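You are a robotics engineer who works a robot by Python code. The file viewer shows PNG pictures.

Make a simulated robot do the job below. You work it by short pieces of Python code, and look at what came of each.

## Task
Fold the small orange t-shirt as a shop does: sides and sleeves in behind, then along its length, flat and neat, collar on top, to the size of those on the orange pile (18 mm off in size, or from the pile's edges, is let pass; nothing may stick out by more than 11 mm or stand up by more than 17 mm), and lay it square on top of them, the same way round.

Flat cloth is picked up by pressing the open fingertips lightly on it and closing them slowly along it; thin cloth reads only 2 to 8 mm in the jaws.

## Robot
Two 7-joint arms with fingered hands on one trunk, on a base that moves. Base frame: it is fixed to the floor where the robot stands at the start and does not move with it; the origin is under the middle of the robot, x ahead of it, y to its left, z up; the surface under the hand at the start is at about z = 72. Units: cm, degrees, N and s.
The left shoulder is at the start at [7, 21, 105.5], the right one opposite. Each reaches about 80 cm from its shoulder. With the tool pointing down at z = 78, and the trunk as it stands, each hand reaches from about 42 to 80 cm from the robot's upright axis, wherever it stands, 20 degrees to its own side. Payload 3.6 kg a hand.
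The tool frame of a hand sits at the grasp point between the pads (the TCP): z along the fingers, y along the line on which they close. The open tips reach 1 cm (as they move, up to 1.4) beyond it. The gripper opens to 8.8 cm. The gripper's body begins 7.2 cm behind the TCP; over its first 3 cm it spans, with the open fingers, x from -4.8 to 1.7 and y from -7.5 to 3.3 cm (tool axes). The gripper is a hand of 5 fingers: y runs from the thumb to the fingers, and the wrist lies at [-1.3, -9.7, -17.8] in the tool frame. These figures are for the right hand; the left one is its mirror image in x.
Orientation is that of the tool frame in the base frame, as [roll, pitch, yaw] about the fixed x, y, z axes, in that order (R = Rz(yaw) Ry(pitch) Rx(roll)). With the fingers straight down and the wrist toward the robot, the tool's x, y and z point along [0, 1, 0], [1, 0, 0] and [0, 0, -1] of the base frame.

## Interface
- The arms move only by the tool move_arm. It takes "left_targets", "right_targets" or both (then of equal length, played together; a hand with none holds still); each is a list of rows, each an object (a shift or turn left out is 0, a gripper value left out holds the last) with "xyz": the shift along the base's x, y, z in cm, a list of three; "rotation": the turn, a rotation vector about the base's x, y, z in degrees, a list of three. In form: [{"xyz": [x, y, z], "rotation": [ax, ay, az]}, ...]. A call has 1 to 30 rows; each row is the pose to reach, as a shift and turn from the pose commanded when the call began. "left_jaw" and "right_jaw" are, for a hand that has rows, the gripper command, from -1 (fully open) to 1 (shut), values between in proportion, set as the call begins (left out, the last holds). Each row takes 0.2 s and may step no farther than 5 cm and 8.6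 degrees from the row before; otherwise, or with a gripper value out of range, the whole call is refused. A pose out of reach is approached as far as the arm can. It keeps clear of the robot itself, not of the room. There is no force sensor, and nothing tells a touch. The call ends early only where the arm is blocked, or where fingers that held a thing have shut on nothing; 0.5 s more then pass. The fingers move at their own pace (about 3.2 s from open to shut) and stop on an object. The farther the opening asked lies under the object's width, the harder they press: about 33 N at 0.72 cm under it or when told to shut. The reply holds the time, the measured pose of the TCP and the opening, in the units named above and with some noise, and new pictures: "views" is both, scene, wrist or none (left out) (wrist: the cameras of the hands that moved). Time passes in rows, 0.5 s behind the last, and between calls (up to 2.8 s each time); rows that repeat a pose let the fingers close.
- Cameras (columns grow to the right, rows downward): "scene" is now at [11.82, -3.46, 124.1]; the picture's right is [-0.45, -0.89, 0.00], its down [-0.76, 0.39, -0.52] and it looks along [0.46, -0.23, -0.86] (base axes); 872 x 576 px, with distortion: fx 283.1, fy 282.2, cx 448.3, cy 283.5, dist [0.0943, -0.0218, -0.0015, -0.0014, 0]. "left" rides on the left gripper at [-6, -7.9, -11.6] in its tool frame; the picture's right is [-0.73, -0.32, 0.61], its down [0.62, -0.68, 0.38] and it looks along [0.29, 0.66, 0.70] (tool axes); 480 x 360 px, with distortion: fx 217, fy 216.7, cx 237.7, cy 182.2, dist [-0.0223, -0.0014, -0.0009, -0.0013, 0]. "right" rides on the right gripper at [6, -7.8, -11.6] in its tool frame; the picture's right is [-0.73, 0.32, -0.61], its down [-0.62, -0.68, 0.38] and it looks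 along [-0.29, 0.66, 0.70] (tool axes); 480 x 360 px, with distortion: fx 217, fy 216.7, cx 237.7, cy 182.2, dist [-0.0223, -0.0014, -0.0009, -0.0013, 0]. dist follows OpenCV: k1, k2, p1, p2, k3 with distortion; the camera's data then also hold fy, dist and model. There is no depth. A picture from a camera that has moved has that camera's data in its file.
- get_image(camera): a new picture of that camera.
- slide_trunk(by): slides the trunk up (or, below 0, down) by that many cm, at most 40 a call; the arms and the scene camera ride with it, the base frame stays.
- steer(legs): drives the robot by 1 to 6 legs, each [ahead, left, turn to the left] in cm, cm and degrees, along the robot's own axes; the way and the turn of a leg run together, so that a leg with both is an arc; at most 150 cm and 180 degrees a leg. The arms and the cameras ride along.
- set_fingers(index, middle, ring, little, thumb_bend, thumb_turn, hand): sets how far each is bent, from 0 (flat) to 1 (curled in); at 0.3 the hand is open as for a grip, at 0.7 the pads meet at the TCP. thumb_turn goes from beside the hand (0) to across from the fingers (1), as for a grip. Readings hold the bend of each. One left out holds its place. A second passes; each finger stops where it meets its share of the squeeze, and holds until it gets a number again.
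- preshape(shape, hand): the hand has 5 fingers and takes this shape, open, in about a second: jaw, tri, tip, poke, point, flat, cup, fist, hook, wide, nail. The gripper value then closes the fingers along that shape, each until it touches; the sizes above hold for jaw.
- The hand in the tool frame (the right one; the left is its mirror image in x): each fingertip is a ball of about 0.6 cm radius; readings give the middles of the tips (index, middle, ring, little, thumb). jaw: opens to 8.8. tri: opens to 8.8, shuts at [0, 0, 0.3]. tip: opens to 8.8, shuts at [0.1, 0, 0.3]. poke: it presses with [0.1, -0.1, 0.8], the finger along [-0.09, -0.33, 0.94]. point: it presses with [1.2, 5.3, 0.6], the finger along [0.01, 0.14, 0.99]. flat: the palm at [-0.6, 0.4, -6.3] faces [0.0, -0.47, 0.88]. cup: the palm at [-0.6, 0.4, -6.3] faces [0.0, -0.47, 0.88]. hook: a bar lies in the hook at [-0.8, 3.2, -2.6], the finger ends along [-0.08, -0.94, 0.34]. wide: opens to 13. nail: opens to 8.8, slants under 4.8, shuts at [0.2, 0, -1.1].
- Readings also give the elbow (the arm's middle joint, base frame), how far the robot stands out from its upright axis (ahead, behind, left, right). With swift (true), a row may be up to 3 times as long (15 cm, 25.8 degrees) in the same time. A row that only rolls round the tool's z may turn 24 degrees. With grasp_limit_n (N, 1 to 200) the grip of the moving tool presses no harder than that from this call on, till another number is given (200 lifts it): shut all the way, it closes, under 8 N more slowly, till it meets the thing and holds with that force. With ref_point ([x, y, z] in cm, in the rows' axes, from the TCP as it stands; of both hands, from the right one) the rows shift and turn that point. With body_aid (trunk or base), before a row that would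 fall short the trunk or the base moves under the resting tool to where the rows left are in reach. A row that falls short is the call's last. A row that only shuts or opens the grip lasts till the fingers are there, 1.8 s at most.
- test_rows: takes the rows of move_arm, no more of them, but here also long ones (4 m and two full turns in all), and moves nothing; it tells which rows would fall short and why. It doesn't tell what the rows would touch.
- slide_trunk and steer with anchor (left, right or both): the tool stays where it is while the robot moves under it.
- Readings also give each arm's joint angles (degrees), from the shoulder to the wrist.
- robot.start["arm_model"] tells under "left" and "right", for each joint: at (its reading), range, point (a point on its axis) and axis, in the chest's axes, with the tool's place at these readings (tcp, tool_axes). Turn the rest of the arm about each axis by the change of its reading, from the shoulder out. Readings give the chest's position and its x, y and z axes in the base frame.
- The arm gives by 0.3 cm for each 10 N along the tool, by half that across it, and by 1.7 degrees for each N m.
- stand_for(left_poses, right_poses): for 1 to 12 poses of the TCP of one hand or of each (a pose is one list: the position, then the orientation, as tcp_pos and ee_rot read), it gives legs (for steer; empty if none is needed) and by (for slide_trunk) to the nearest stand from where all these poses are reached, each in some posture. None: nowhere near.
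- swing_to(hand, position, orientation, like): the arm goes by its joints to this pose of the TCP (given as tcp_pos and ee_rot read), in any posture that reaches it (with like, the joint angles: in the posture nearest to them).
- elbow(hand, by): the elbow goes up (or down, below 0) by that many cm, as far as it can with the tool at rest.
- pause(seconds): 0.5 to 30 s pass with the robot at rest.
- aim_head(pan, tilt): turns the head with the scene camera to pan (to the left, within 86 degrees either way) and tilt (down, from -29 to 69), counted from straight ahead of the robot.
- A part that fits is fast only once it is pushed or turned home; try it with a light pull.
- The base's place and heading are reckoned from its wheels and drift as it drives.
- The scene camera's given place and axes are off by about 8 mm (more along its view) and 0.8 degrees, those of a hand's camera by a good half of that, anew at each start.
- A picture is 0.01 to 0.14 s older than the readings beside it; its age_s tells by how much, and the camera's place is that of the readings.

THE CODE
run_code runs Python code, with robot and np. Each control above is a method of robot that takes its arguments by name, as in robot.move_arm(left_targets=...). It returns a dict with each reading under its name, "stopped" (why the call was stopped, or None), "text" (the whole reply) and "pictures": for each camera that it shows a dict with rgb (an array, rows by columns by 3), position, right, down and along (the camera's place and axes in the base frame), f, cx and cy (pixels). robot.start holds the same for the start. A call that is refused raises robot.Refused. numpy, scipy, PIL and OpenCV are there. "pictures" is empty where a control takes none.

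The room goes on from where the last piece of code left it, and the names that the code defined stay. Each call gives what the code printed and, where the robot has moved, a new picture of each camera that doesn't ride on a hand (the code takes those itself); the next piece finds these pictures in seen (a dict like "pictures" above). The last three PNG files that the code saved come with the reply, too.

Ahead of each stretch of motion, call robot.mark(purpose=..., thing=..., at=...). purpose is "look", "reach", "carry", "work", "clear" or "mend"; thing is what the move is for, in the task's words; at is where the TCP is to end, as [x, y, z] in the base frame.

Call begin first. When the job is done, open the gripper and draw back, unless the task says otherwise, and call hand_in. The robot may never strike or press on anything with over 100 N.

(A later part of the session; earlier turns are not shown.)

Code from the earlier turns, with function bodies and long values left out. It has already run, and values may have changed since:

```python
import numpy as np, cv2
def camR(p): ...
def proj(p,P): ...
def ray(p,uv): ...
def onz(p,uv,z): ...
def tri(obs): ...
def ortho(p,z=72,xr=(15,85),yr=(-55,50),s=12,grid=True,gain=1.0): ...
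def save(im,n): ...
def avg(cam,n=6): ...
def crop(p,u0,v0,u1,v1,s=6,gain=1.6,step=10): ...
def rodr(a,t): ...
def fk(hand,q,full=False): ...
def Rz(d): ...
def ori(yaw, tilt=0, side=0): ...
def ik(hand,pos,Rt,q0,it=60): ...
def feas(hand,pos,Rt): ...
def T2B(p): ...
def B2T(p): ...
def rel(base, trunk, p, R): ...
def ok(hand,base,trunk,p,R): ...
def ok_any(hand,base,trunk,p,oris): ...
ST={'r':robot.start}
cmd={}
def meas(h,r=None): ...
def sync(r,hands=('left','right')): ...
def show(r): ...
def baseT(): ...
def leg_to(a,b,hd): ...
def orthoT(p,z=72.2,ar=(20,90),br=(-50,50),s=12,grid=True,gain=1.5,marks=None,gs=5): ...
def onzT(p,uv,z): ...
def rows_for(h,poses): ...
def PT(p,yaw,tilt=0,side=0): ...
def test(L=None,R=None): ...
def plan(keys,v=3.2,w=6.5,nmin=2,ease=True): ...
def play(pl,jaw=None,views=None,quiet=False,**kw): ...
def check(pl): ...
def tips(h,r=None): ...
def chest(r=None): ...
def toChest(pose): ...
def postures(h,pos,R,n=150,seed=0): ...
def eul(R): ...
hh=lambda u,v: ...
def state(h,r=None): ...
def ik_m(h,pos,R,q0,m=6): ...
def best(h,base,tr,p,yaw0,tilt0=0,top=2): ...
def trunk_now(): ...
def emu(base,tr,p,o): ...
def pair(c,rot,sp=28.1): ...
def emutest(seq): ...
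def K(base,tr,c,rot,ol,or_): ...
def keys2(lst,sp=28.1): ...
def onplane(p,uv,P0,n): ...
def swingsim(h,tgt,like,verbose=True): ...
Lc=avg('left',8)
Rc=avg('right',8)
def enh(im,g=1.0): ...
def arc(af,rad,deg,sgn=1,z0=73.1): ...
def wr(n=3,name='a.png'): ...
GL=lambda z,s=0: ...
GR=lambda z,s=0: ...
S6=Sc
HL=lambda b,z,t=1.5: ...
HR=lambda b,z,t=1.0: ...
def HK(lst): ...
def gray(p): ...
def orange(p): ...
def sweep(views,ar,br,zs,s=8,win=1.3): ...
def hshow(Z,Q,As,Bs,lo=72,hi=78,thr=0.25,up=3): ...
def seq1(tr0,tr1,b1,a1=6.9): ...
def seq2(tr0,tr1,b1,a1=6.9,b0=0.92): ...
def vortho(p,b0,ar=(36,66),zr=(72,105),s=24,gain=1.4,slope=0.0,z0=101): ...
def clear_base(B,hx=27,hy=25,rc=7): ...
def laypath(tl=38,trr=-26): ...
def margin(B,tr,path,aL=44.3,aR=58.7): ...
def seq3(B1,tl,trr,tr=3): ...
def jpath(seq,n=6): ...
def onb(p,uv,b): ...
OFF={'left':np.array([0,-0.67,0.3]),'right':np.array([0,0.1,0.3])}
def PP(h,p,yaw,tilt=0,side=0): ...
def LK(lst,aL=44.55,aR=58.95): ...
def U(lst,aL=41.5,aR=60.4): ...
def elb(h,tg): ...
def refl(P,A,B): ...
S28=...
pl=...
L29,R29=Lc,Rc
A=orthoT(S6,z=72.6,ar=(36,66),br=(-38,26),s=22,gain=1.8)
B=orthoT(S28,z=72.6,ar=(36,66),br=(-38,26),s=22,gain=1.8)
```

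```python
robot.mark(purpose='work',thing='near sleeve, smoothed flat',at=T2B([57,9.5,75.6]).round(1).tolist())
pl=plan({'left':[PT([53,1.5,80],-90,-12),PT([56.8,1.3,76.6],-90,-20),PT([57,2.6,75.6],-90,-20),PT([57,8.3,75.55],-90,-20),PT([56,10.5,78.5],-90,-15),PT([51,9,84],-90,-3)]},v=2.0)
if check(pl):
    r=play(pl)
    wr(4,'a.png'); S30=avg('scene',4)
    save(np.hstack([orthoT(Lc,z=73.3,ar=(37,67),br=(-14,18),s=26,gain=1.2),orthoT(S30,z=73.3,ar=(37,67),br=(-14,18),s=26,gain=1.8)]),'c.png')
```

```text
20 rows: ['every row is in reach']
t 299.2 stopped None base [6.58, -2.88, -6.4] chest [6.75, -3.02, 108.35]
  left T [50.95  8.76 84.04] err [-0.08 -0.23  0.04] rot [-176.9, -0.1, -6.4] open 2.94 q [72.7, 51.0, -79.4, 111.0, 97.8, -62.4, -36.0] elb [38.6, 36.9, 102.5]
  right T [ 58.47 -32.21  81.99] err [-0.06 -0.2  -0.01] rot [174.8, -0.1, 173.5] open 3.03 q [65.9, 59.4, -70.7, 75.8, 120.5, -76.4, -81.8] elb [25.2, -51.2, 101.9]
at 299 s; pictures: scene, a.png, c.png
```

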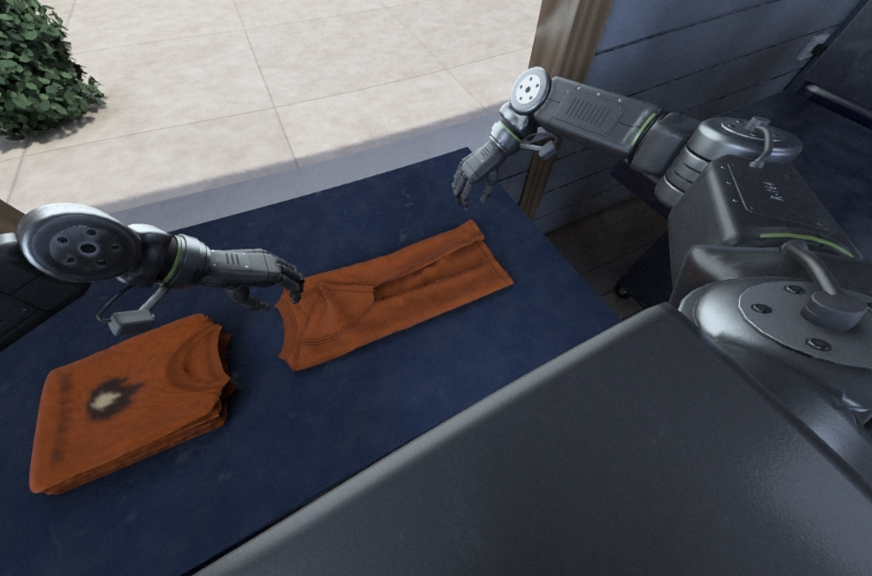

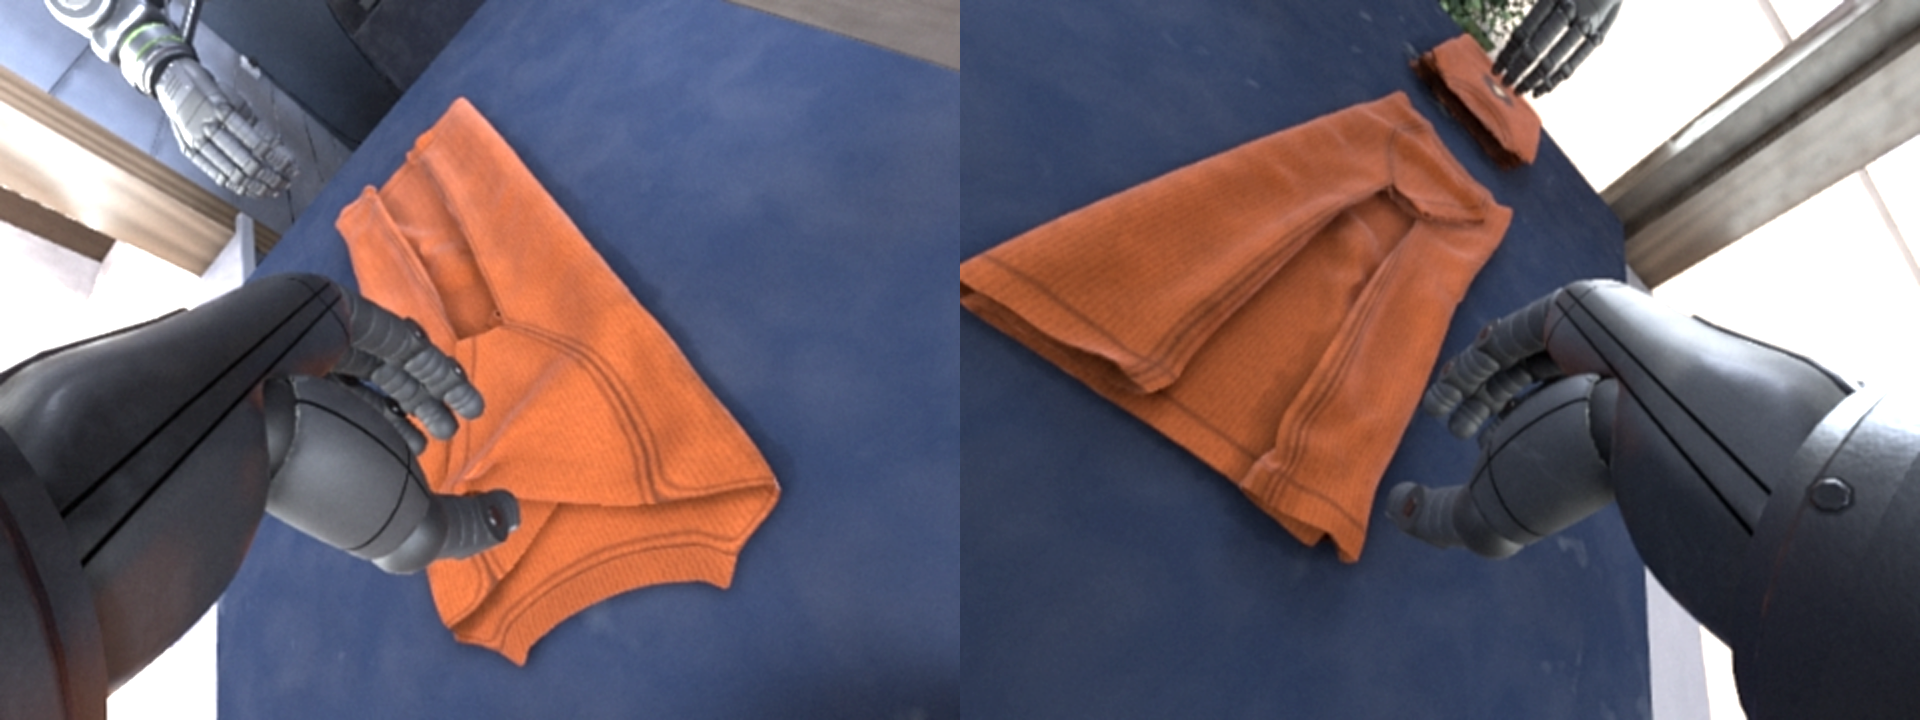

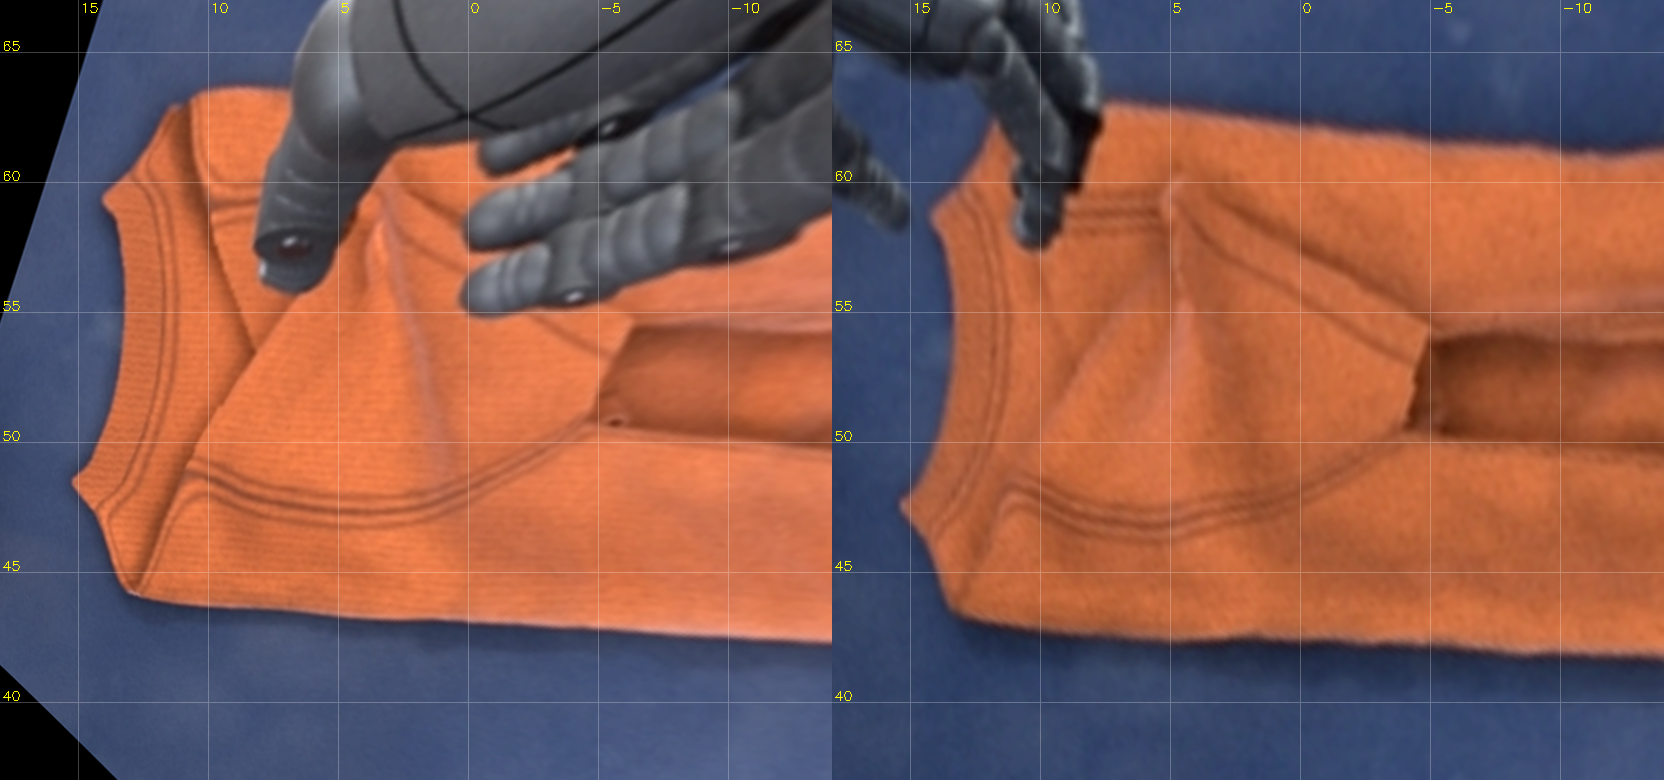

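```python
L30=Lc
out=sweep([L29,L30],(40,65),(-20,16),np.arange(71,77,0.1))
im=hshow(*out,lo=71.5,hi=75.5)
save(im,'a.png') if im is not None else None
```

```text
at 299 s; pictures: a.png
```

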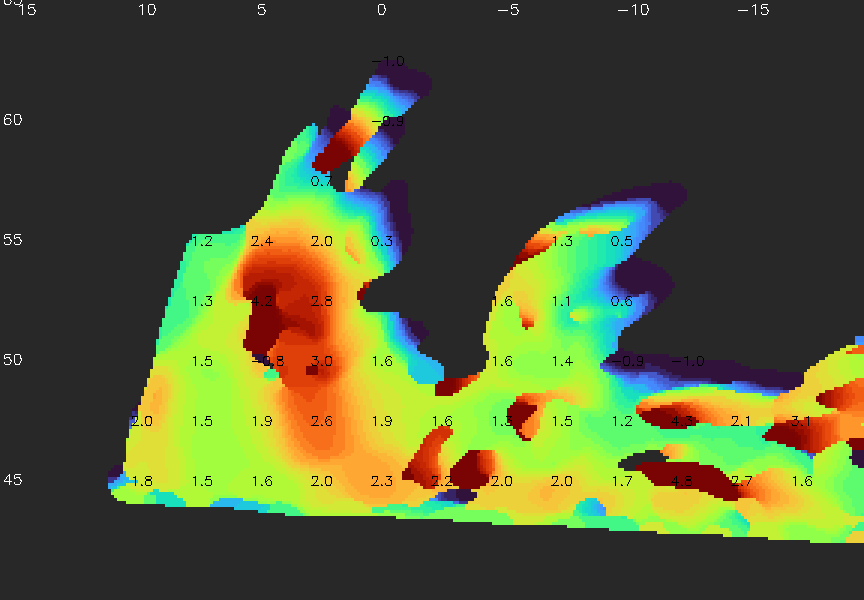

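```python
pl=plan({'left':[PT([53.2,4.2,77.5],-88,-20),PT([53.4,5.2,74.8],-88,-20),PT([53.6,8.3,74.7],-88,-20),PT([53.3,9.0,78],-88,-16),PT([50,7,84],-90,-3)]},v=1.8)
if check(pl):
    r=play(pl)
    wr(4,'a.png'); S31=avg('scene',4)
    save(np.hstack([orthoT(Lc,z=73.3,ar=(37,67),br=(-14,18),s=26,gain=1.2),orthoT(S31,z=73.3,ar=(37,67),br=(-14,18),s=26,gain=1.8)]),'c.png')
```

```text
16 rows: ['every row is in reach']
t 302.9 stopped None base [6.58, -2.88, -6.4] chest [6.75, -3.03, 108.32]
  left T [49.94  6.76 84.05] err [-0.09 -0.23  0.05] rot [-176.9, -0.2, -6.4] open 2.94 q [73.5, 49.1, -80.8, 113.2, 95.4, -61.1, -31.3] elb [39.3, 36.1, 102.5]
  right T [ 58.47 -32.21  81.99] err [-0.06 -0.2  -0.01] rot [174.8, -0.1, 173.5] open 3.03 q [65.9, 59.4, -70.7, 75.8, 120.5, -76.4, -81.7] elb [25.2, -51.2, 101.9]
at 303 s; pictures: scene, a.png, c.png
```

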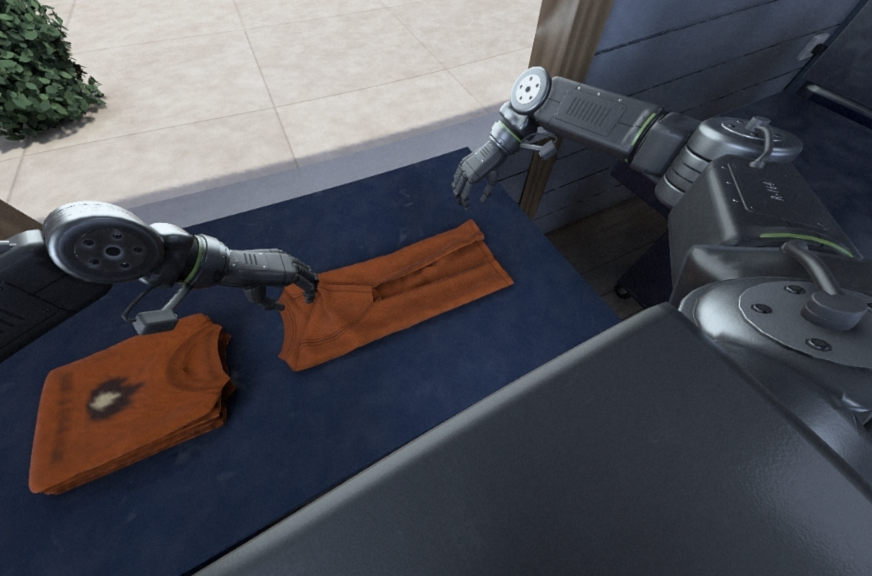

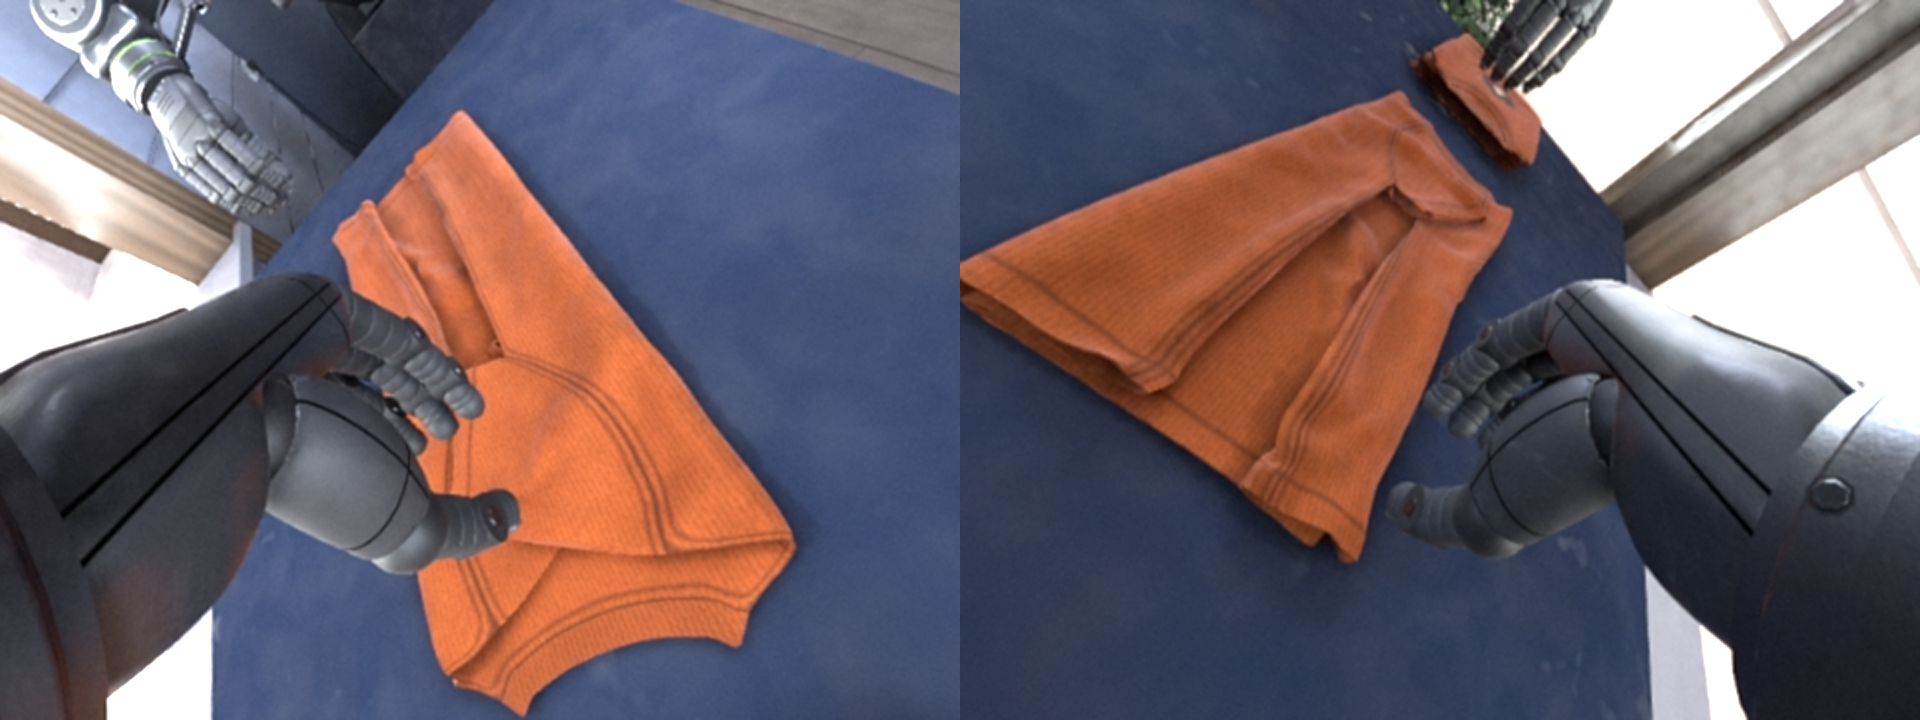

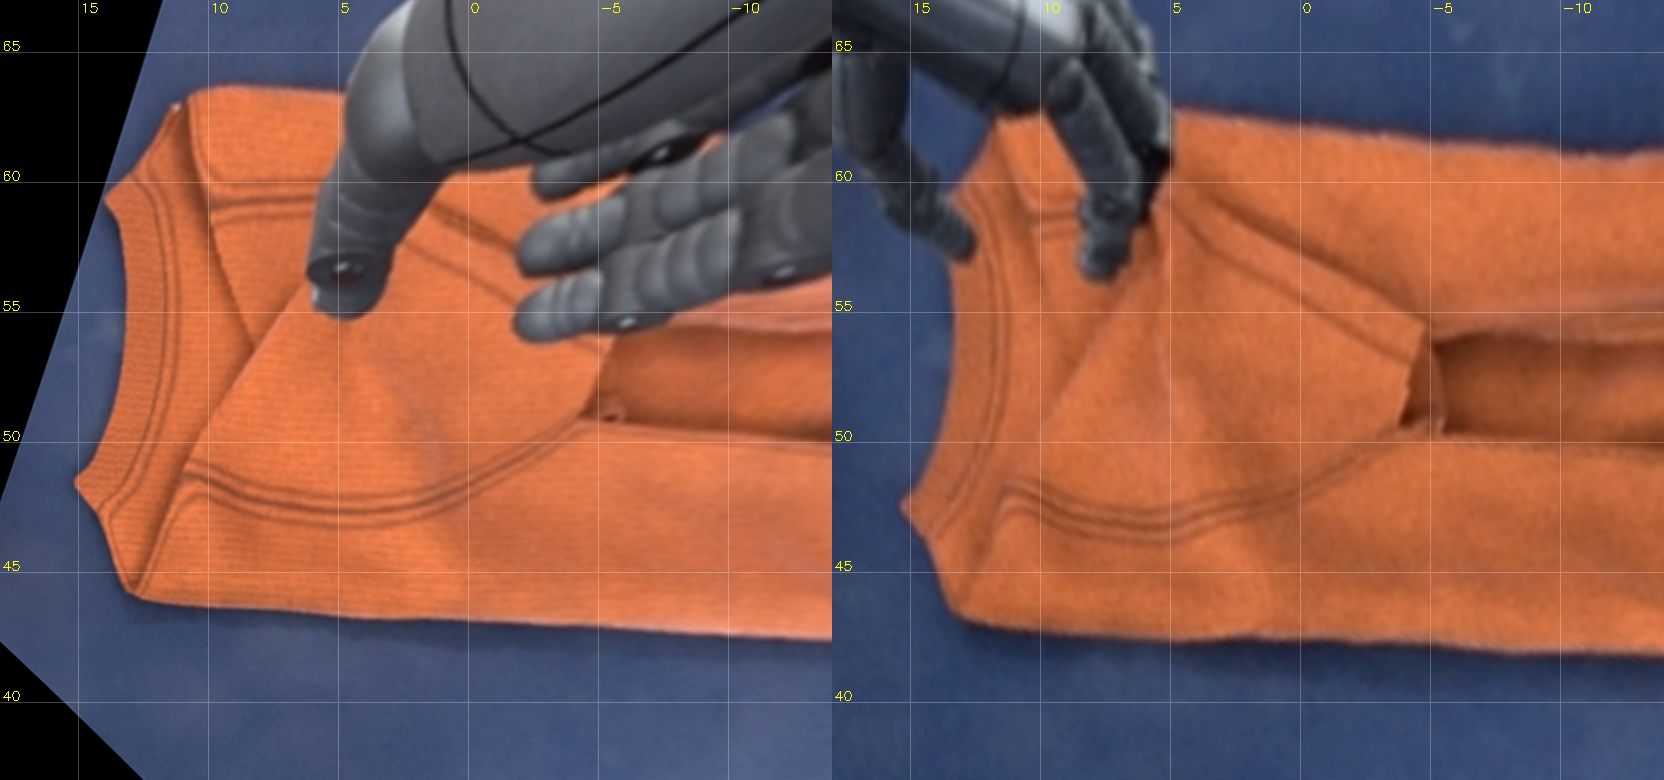

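```python
robot.mark(purpose='reach',thing='hem corners of the t-shirt',at=T2B([43.7,-32.2,73]).round(1).tolist())
r=robot.steer(legs=[leg_to(7,-6.0,0)],anchor='right'); ST['r']=r; sync(r); print(r['stopped'],baseT())
pl=plan({'left':[PT([45,-20,83],-90,-3),PT([43.8,-30.5,80],-90,-5),PT([43.7,-32.0,77.8],-90,-5)],'right':[PT([58.7,-32.2,81],90,5),PT([59,-32.1,79.3],90,5),PT([59.0,-32.0,77.8],90,5)]},v=3.6)
if check(pl):
    r=play(pl,jaw=0.4)
    wr(4,'a.png'); S32=avg('scene',3)
    mk=[t[:2] for h in ['left','right'] for t in tips(h)[[0,1,2,4]]]
    save(np.hstack([orthoT(p,z=72.5,ar=(37,66),br=(-39,-22),s=32,gain=g,marks=mk) for p,g in ((Lc,1.2),(Rc,1.4),(S32,1.8))]),'b.png')
```

```text
None [ 6.69 -6.02  0.5 ]
13 rows: ['every row is in reach']
t 308.2 stopped None base [6.0, -6.71, -5.8] chest [6.45, -7.21, 108.26]
  left T [ 43.68 -32.13  77.79] err [-0.03 -0.13 -0.01] rot [-174.8, 0.0, -6.5] open 2.56 q [70.3, -13.1, -91.3, 75.4, 71.3, -56.4, -1.6] elb [41.6, 0.5, 98.4]
  right T [ 59.   -32.05  77.79] err [-0.   -0.05 -0.01] rot [174.8, -0.1, 173.6] open 2.79 q [61.7, 54.7, -70.9, 76.8, 117.1, -70.2, -79.8] elb [26.4, -53.8, 99.6]
at 308 s; pictures: scene, a.png, b.png
```

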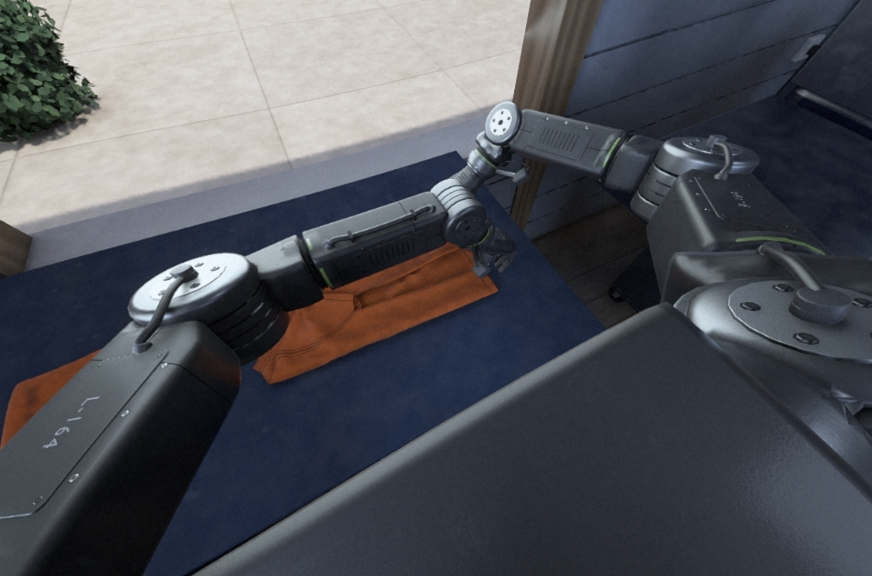

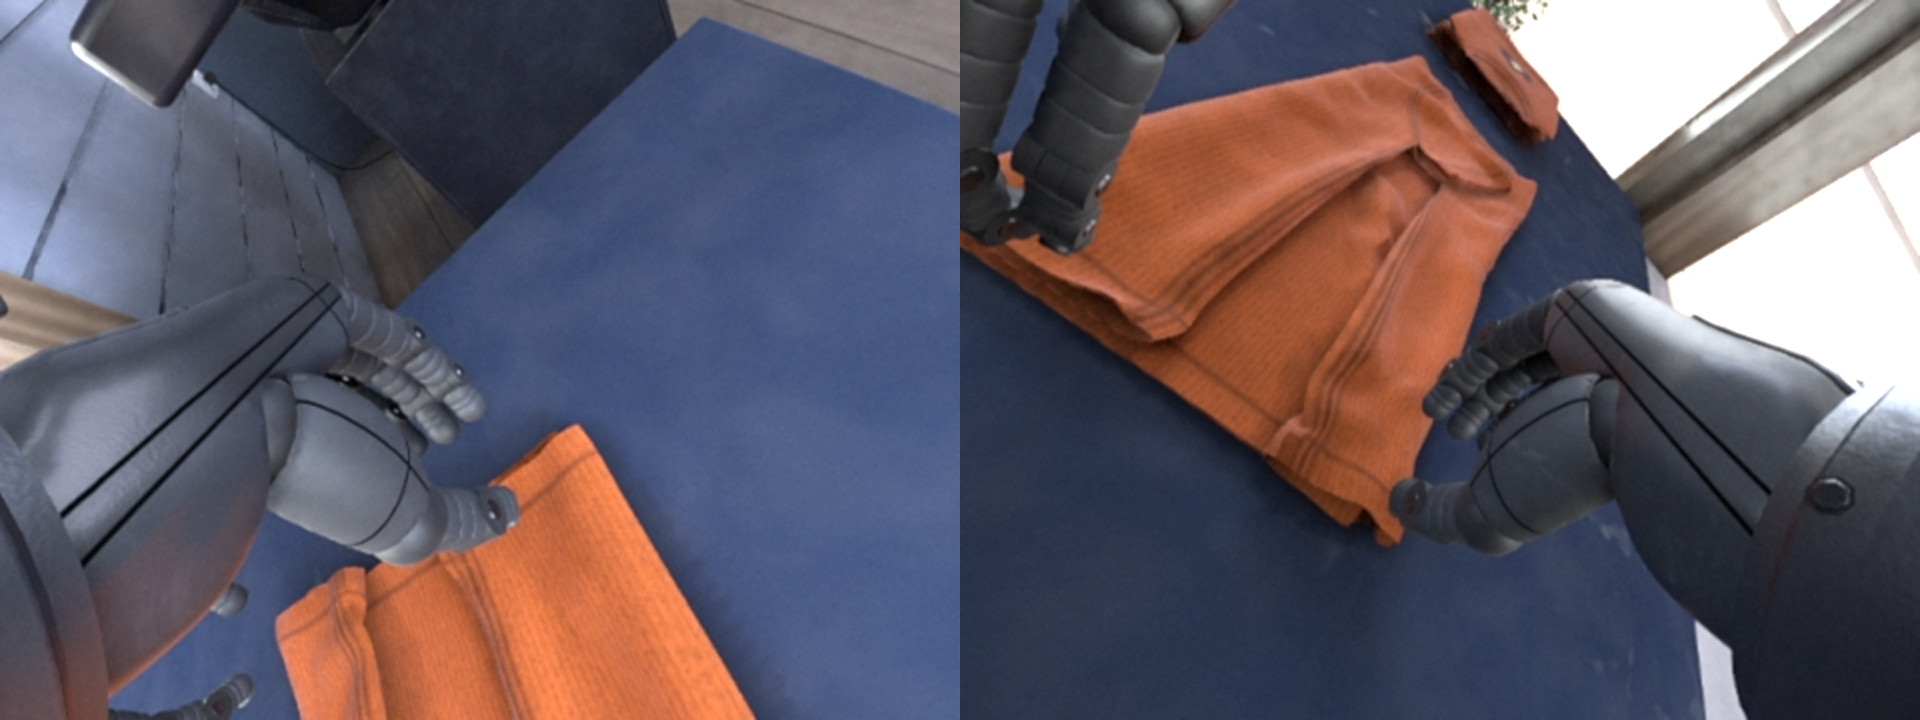

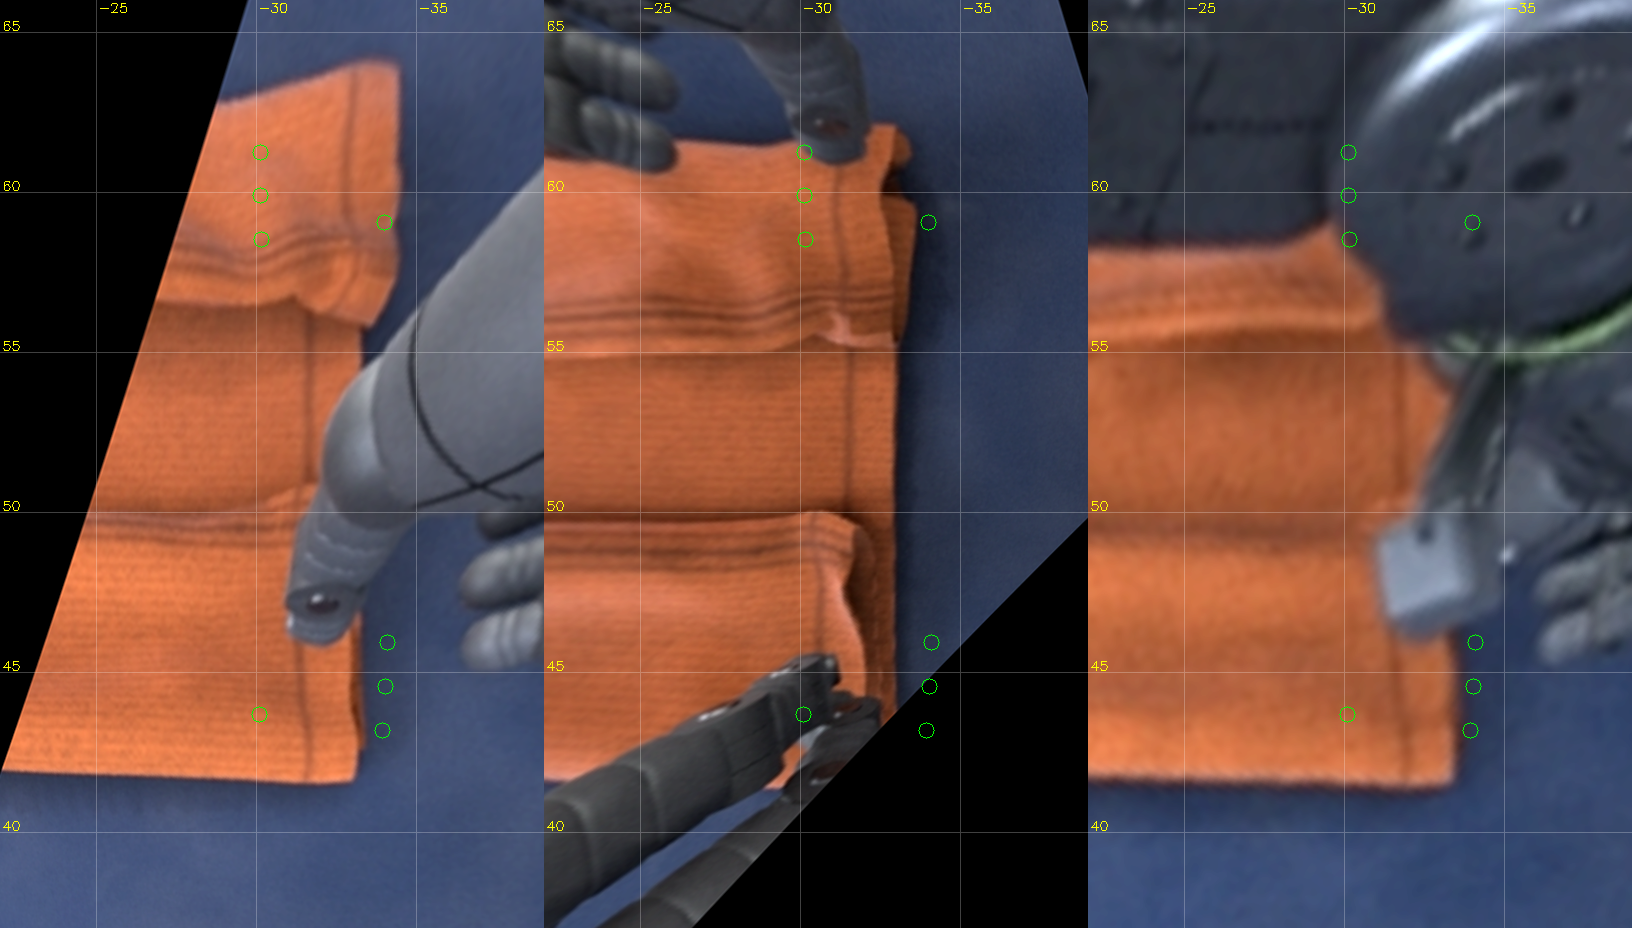

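```python
pl=plan({'left':[PT([43.6,-32.25,75.3],-90,-5),PT([43.6,-32.25,73.02],-90,-5)],'right':[PT([58.9,-32.7,75.3],90,5),PT([58.9,-32.7,73.02],90,5)]},v=1.4)
if check(pl):
    r=play(pl,quiet=True)
    for h in ['left','right']: print(h,state(h))
    n=7
    pl={'left':[PT([43.6,-32.25+0.7*min(1,(i+1)/4),73.02],-90,-5-5*min(1,(i+1)/6)) for i in range(n)],
        'right':[PT([58.9,-32.7+0.7*min(1,(i+1)/4),73.02],90,5+5*min(1,(i+1)/6)) for i in range(n)]}
    r=play(pl,jaw=1,grasp_limit_n=9)
    for h in ['left','right']: print(h,state(h))
    robot.mark(purpose='work',thing='t-shirt, folded along its length',at=T2B([45.8,11.3,75]).round(1).tolist())
    pl=plan({'left':[PT([43.6,-31.0,76.5],-90,-8),PT([43.7,-27,81.5],-90,-4)],'right':[PT([58.9,-31.5,76.5],90,8),PT([59,-27.5,81.5],90,5)]},v=2.0)
    r=play(pl)
    wr(3,'a.png'); S33=avg('scene',3)
    save(np.hstack([crop(Lc,100,150,330,360,s=4,gain=1.1),crop(Rc,0,60,280,270,s=4,gain=1.5)]),'b.png')
```

```text
6 rows: ['every row is in reach']
left dz 0.15 tipz [72.67 72.69 72.95 72.99] bend [0.58, 0.59, 0.58, 0.57, 0.59, 1.0] rot [-174.8, 0.0, -6.5]
right dz 0.16 tipz [73.05 73.09 73.33 72.84] bend [0.59, 0.58, 0.58, 0.58, 0.57, 1.0] rot [174.7, -0.1, 173.5]
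t 311.9 stopped None base [6.0, -6.71, -5.8] chest [6.34, -7.11, 108.27]
  left T [ 43.59 -31.58  73.2 ] err [-0.01 -0.03  0.18] rot [-169.9, -0.1, -6.6] open 0.0 q [65.2, -16.2, -92.9, 68.0, 68.7, -58.2, -5.5] elb [40.0, -0.8, 96.1]
  right T [ 58.89 -31.9   73.34] err [-0.    0.1   0.32] rot [169.9, 0.1, 173.5] open 0.0 q [55.0, 51.3, -68.3, 68.9, 121.2, -69.0, -89.4] elb [26.5, -52.7, 97.0]
left dz 0.18 tipz [72.68 72.68 73.06 72.91] bend [0.68, 0.71, 0.72, 0.72, 0.7, 1.0] rot [-169.9, -0.1, -6.6]
right dz 0.32 tipz [72.97 72.88 73.28 72.83] bend [0.7, 0.7, 0.72, 0.72, 0.7, 1.0] rot [169.9, 0.1, 173.5]
t 314.4 stopped None base [6.0, -6.71, -5.8] chest [6.46, -7.18, 108.31]
  left T [ 43.68 -27.01  81.52] err [-0.02 -0.01  0.02] rot [-176.0, 0.0, -6.2] open 0.0 q [70.5, -2.4, -85.6, 91.1, 69.3, -62.3, 1.8] elb [43.6, 6.0, 98.3]
  right T [ 59.01 -27.48  81.56] err [0.01 0.02 0.06] rot [174.9, 0.1, 173.5] open 0.0 q [65.1, 53.3, -70.5, 84.1, 114.3, -69.0, -69.3] elb [27.4, -53.4, 100.6]
at 314 s; pictures: scene, a.png
```

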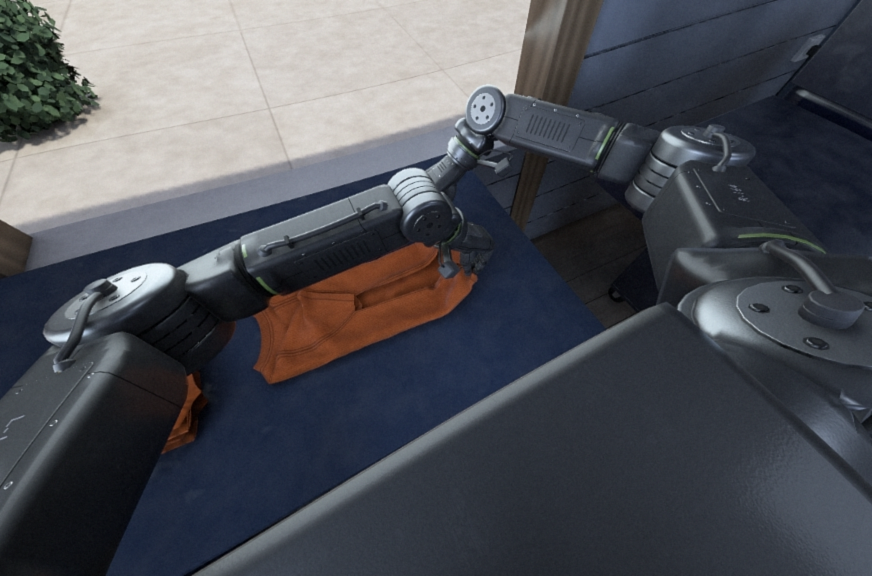

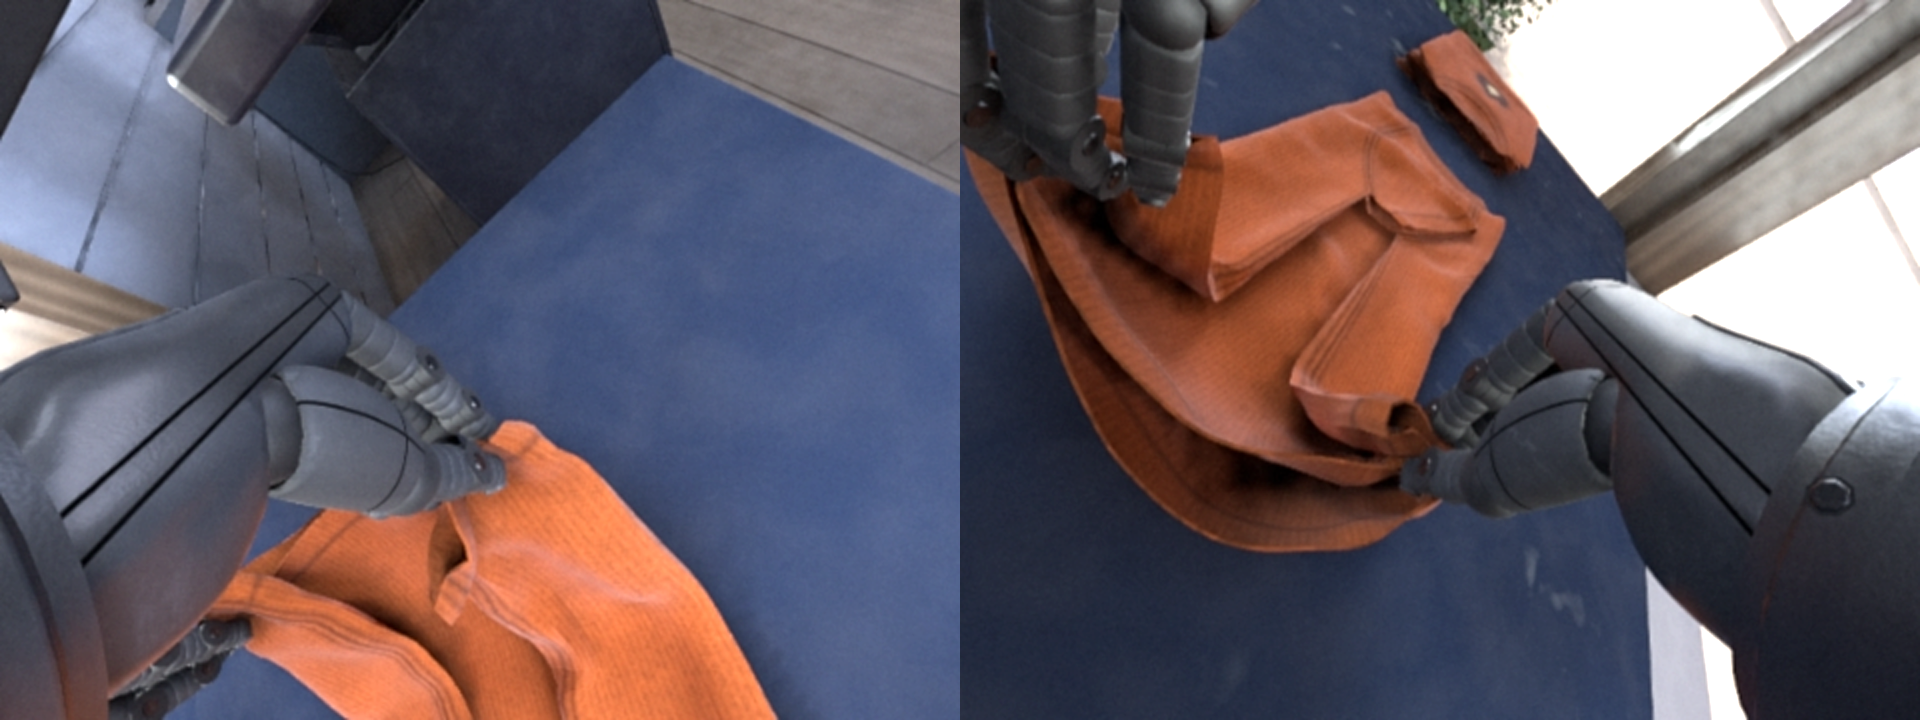

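```python
save(crop(Lc,100,150,330,360,s=5,gain=1.1),'d.png'); save(crop(Rc,0,40,280,290,s=5,gain=1.7),'e.png'); save(crop(S33,380,190,510,330,s=7,gain=2.2),'f.png')
```

```text
at 314 s; pictures: d.png, e.png, f.png
```

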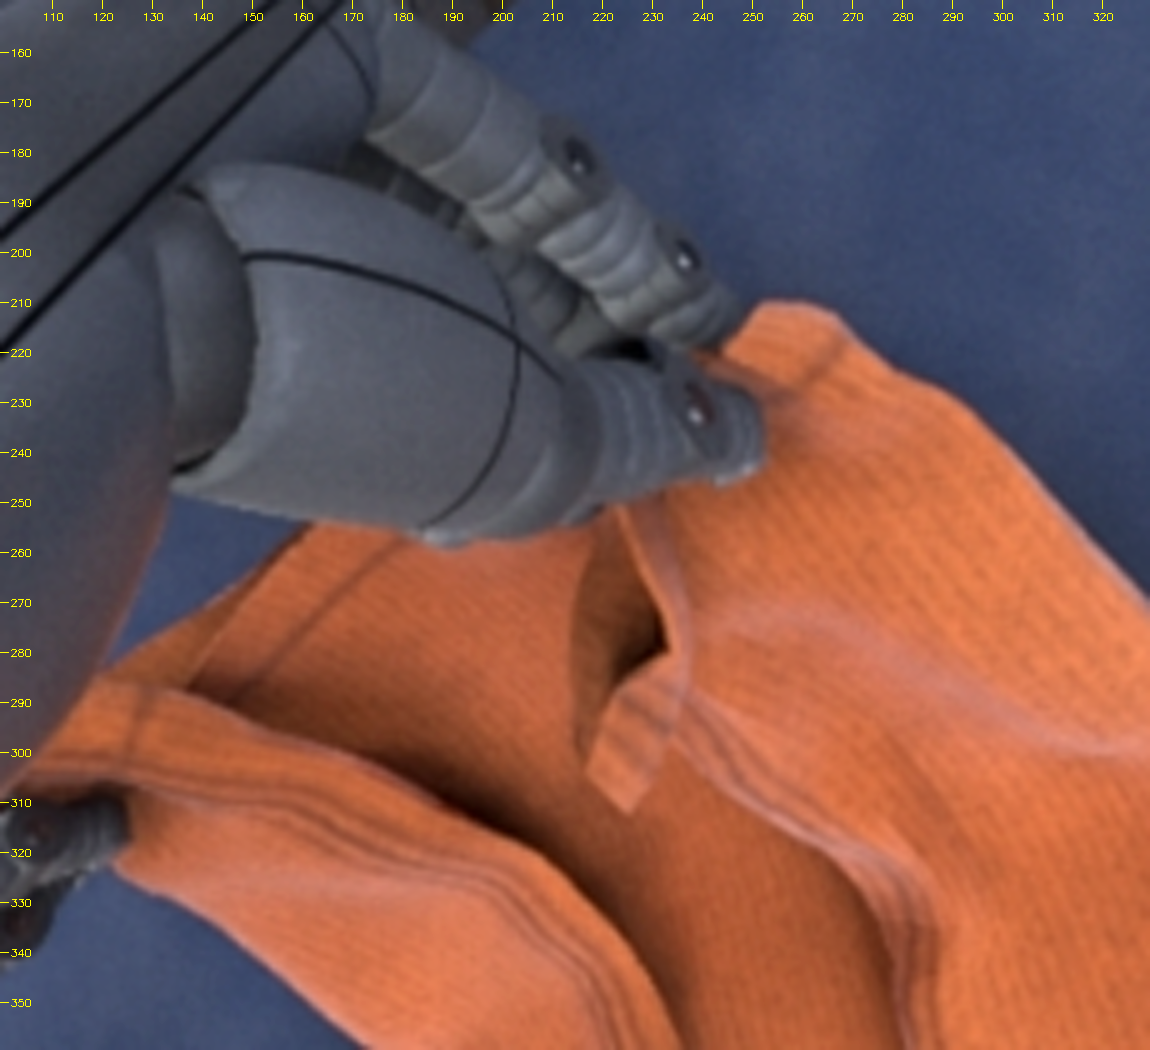

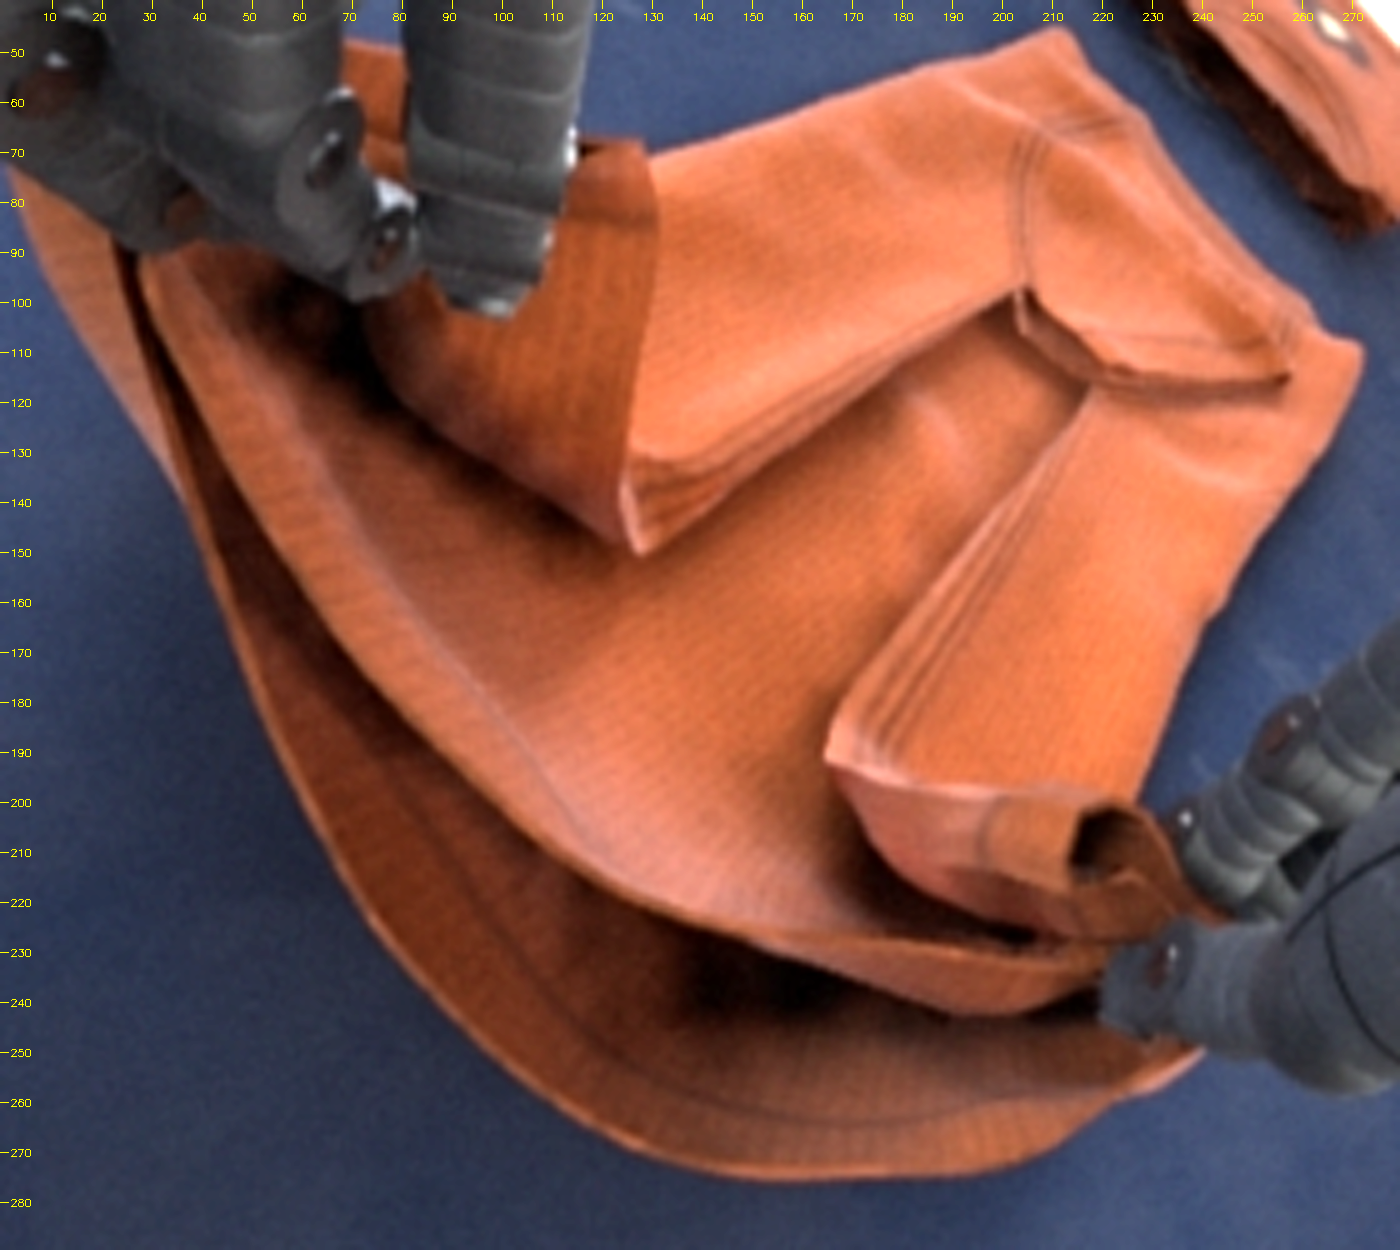

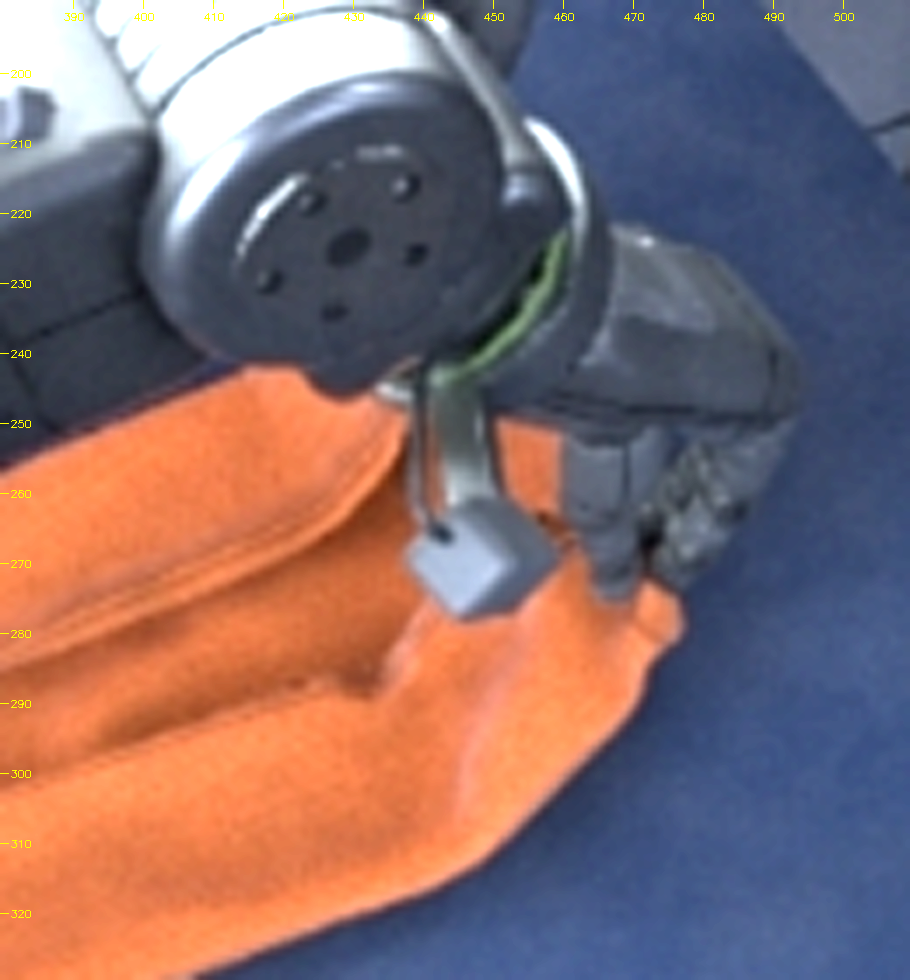

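```python
def EK(lst):
    L=[];R=[]
    for b,z,tl,tr,f in lst:
        L.append(PP('left',[43.6+2.1*f,b,z],-90-5*f,tl)); R.append(PP('right',[59.1+2.0*f,b-0.5-0.9*f,z],90-5*f,tr))
    return {'left':L,'right':R}
OFF['left']=np.array([0,0.15,0.3]); OFF['right']=np.array([0,0.0,0.3])
print(np.array(ST['r']['left_fingertips']),np.array(ST['r']['right_fingertips']))
ek=[(-19,87.2,2,0,0.15),(-10,89.2,8,-4,0.4),(-1,85.7,16,-9,0.7),(5.5,79.8,22,-13,0.95),(10.8,74.4,28,-16,1)]
print(check(plan(EK(ek),v=2.4)))
pl=plan(EK(ek[:4]),v=2.4)
if check(pl):
    r=play(pl)
    wr(3,'a.png'); S34=avg('scene',3)
    save(np.hstack([orthoT(p,z=72.6,ar=(38,68),br=(-2,20),s=28,gain=g) for p,g in ((Lc,1.2),(Rc,1.4),(S34,1.8))]),'b.png')
    save(crop(S34,200,220,420,410,s=5,gain=2.0),'c.png')
```

```text
[[-0.64  0.43  0.45]
 [ 0.96  0.32  0.47]
 [ 2.29 -0.17  0.03]
 [ 3.61 -0.1  -1.  ]
 [-0.07 -0.71  0.37]] [[ 0.57  0.17  0.32]
 [-0.93  0.12  0.46]
 [-2.32 -0.14  0.04]
 [-3.58  0.04 -1.05]
 [-0.1  -0.91  0.45]]
21 rows: ['every row is in reach']
True
18 rows: ['every row is in reach']
t 319.0 stopped None base [6.0, -6.71, -5.8] chest [6.49, -6.86, 108.32]
  left T [45.63  5.93 80.05] err [0.04 0.18 0.03] rot [158.1, -0.3, -11.1] open 0.0 q [42.9, 61.5, -61.8, 113.0, 119.0, -51.6, -70.2] elb [30.5, 37.5, 96.9]
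  right T [61.01  4.4  80.17] err [0.02 0.19 0.08] rot [-166.9, -0.1, 169.0] open 0.0 q [78.3, 0.6, -87.0, 59.1, 89.9, -65.1, -29.4] elb [41.1, -29.3, 102.3]
at 319 s; pictures: scene, a.png, b.png, c.png
```

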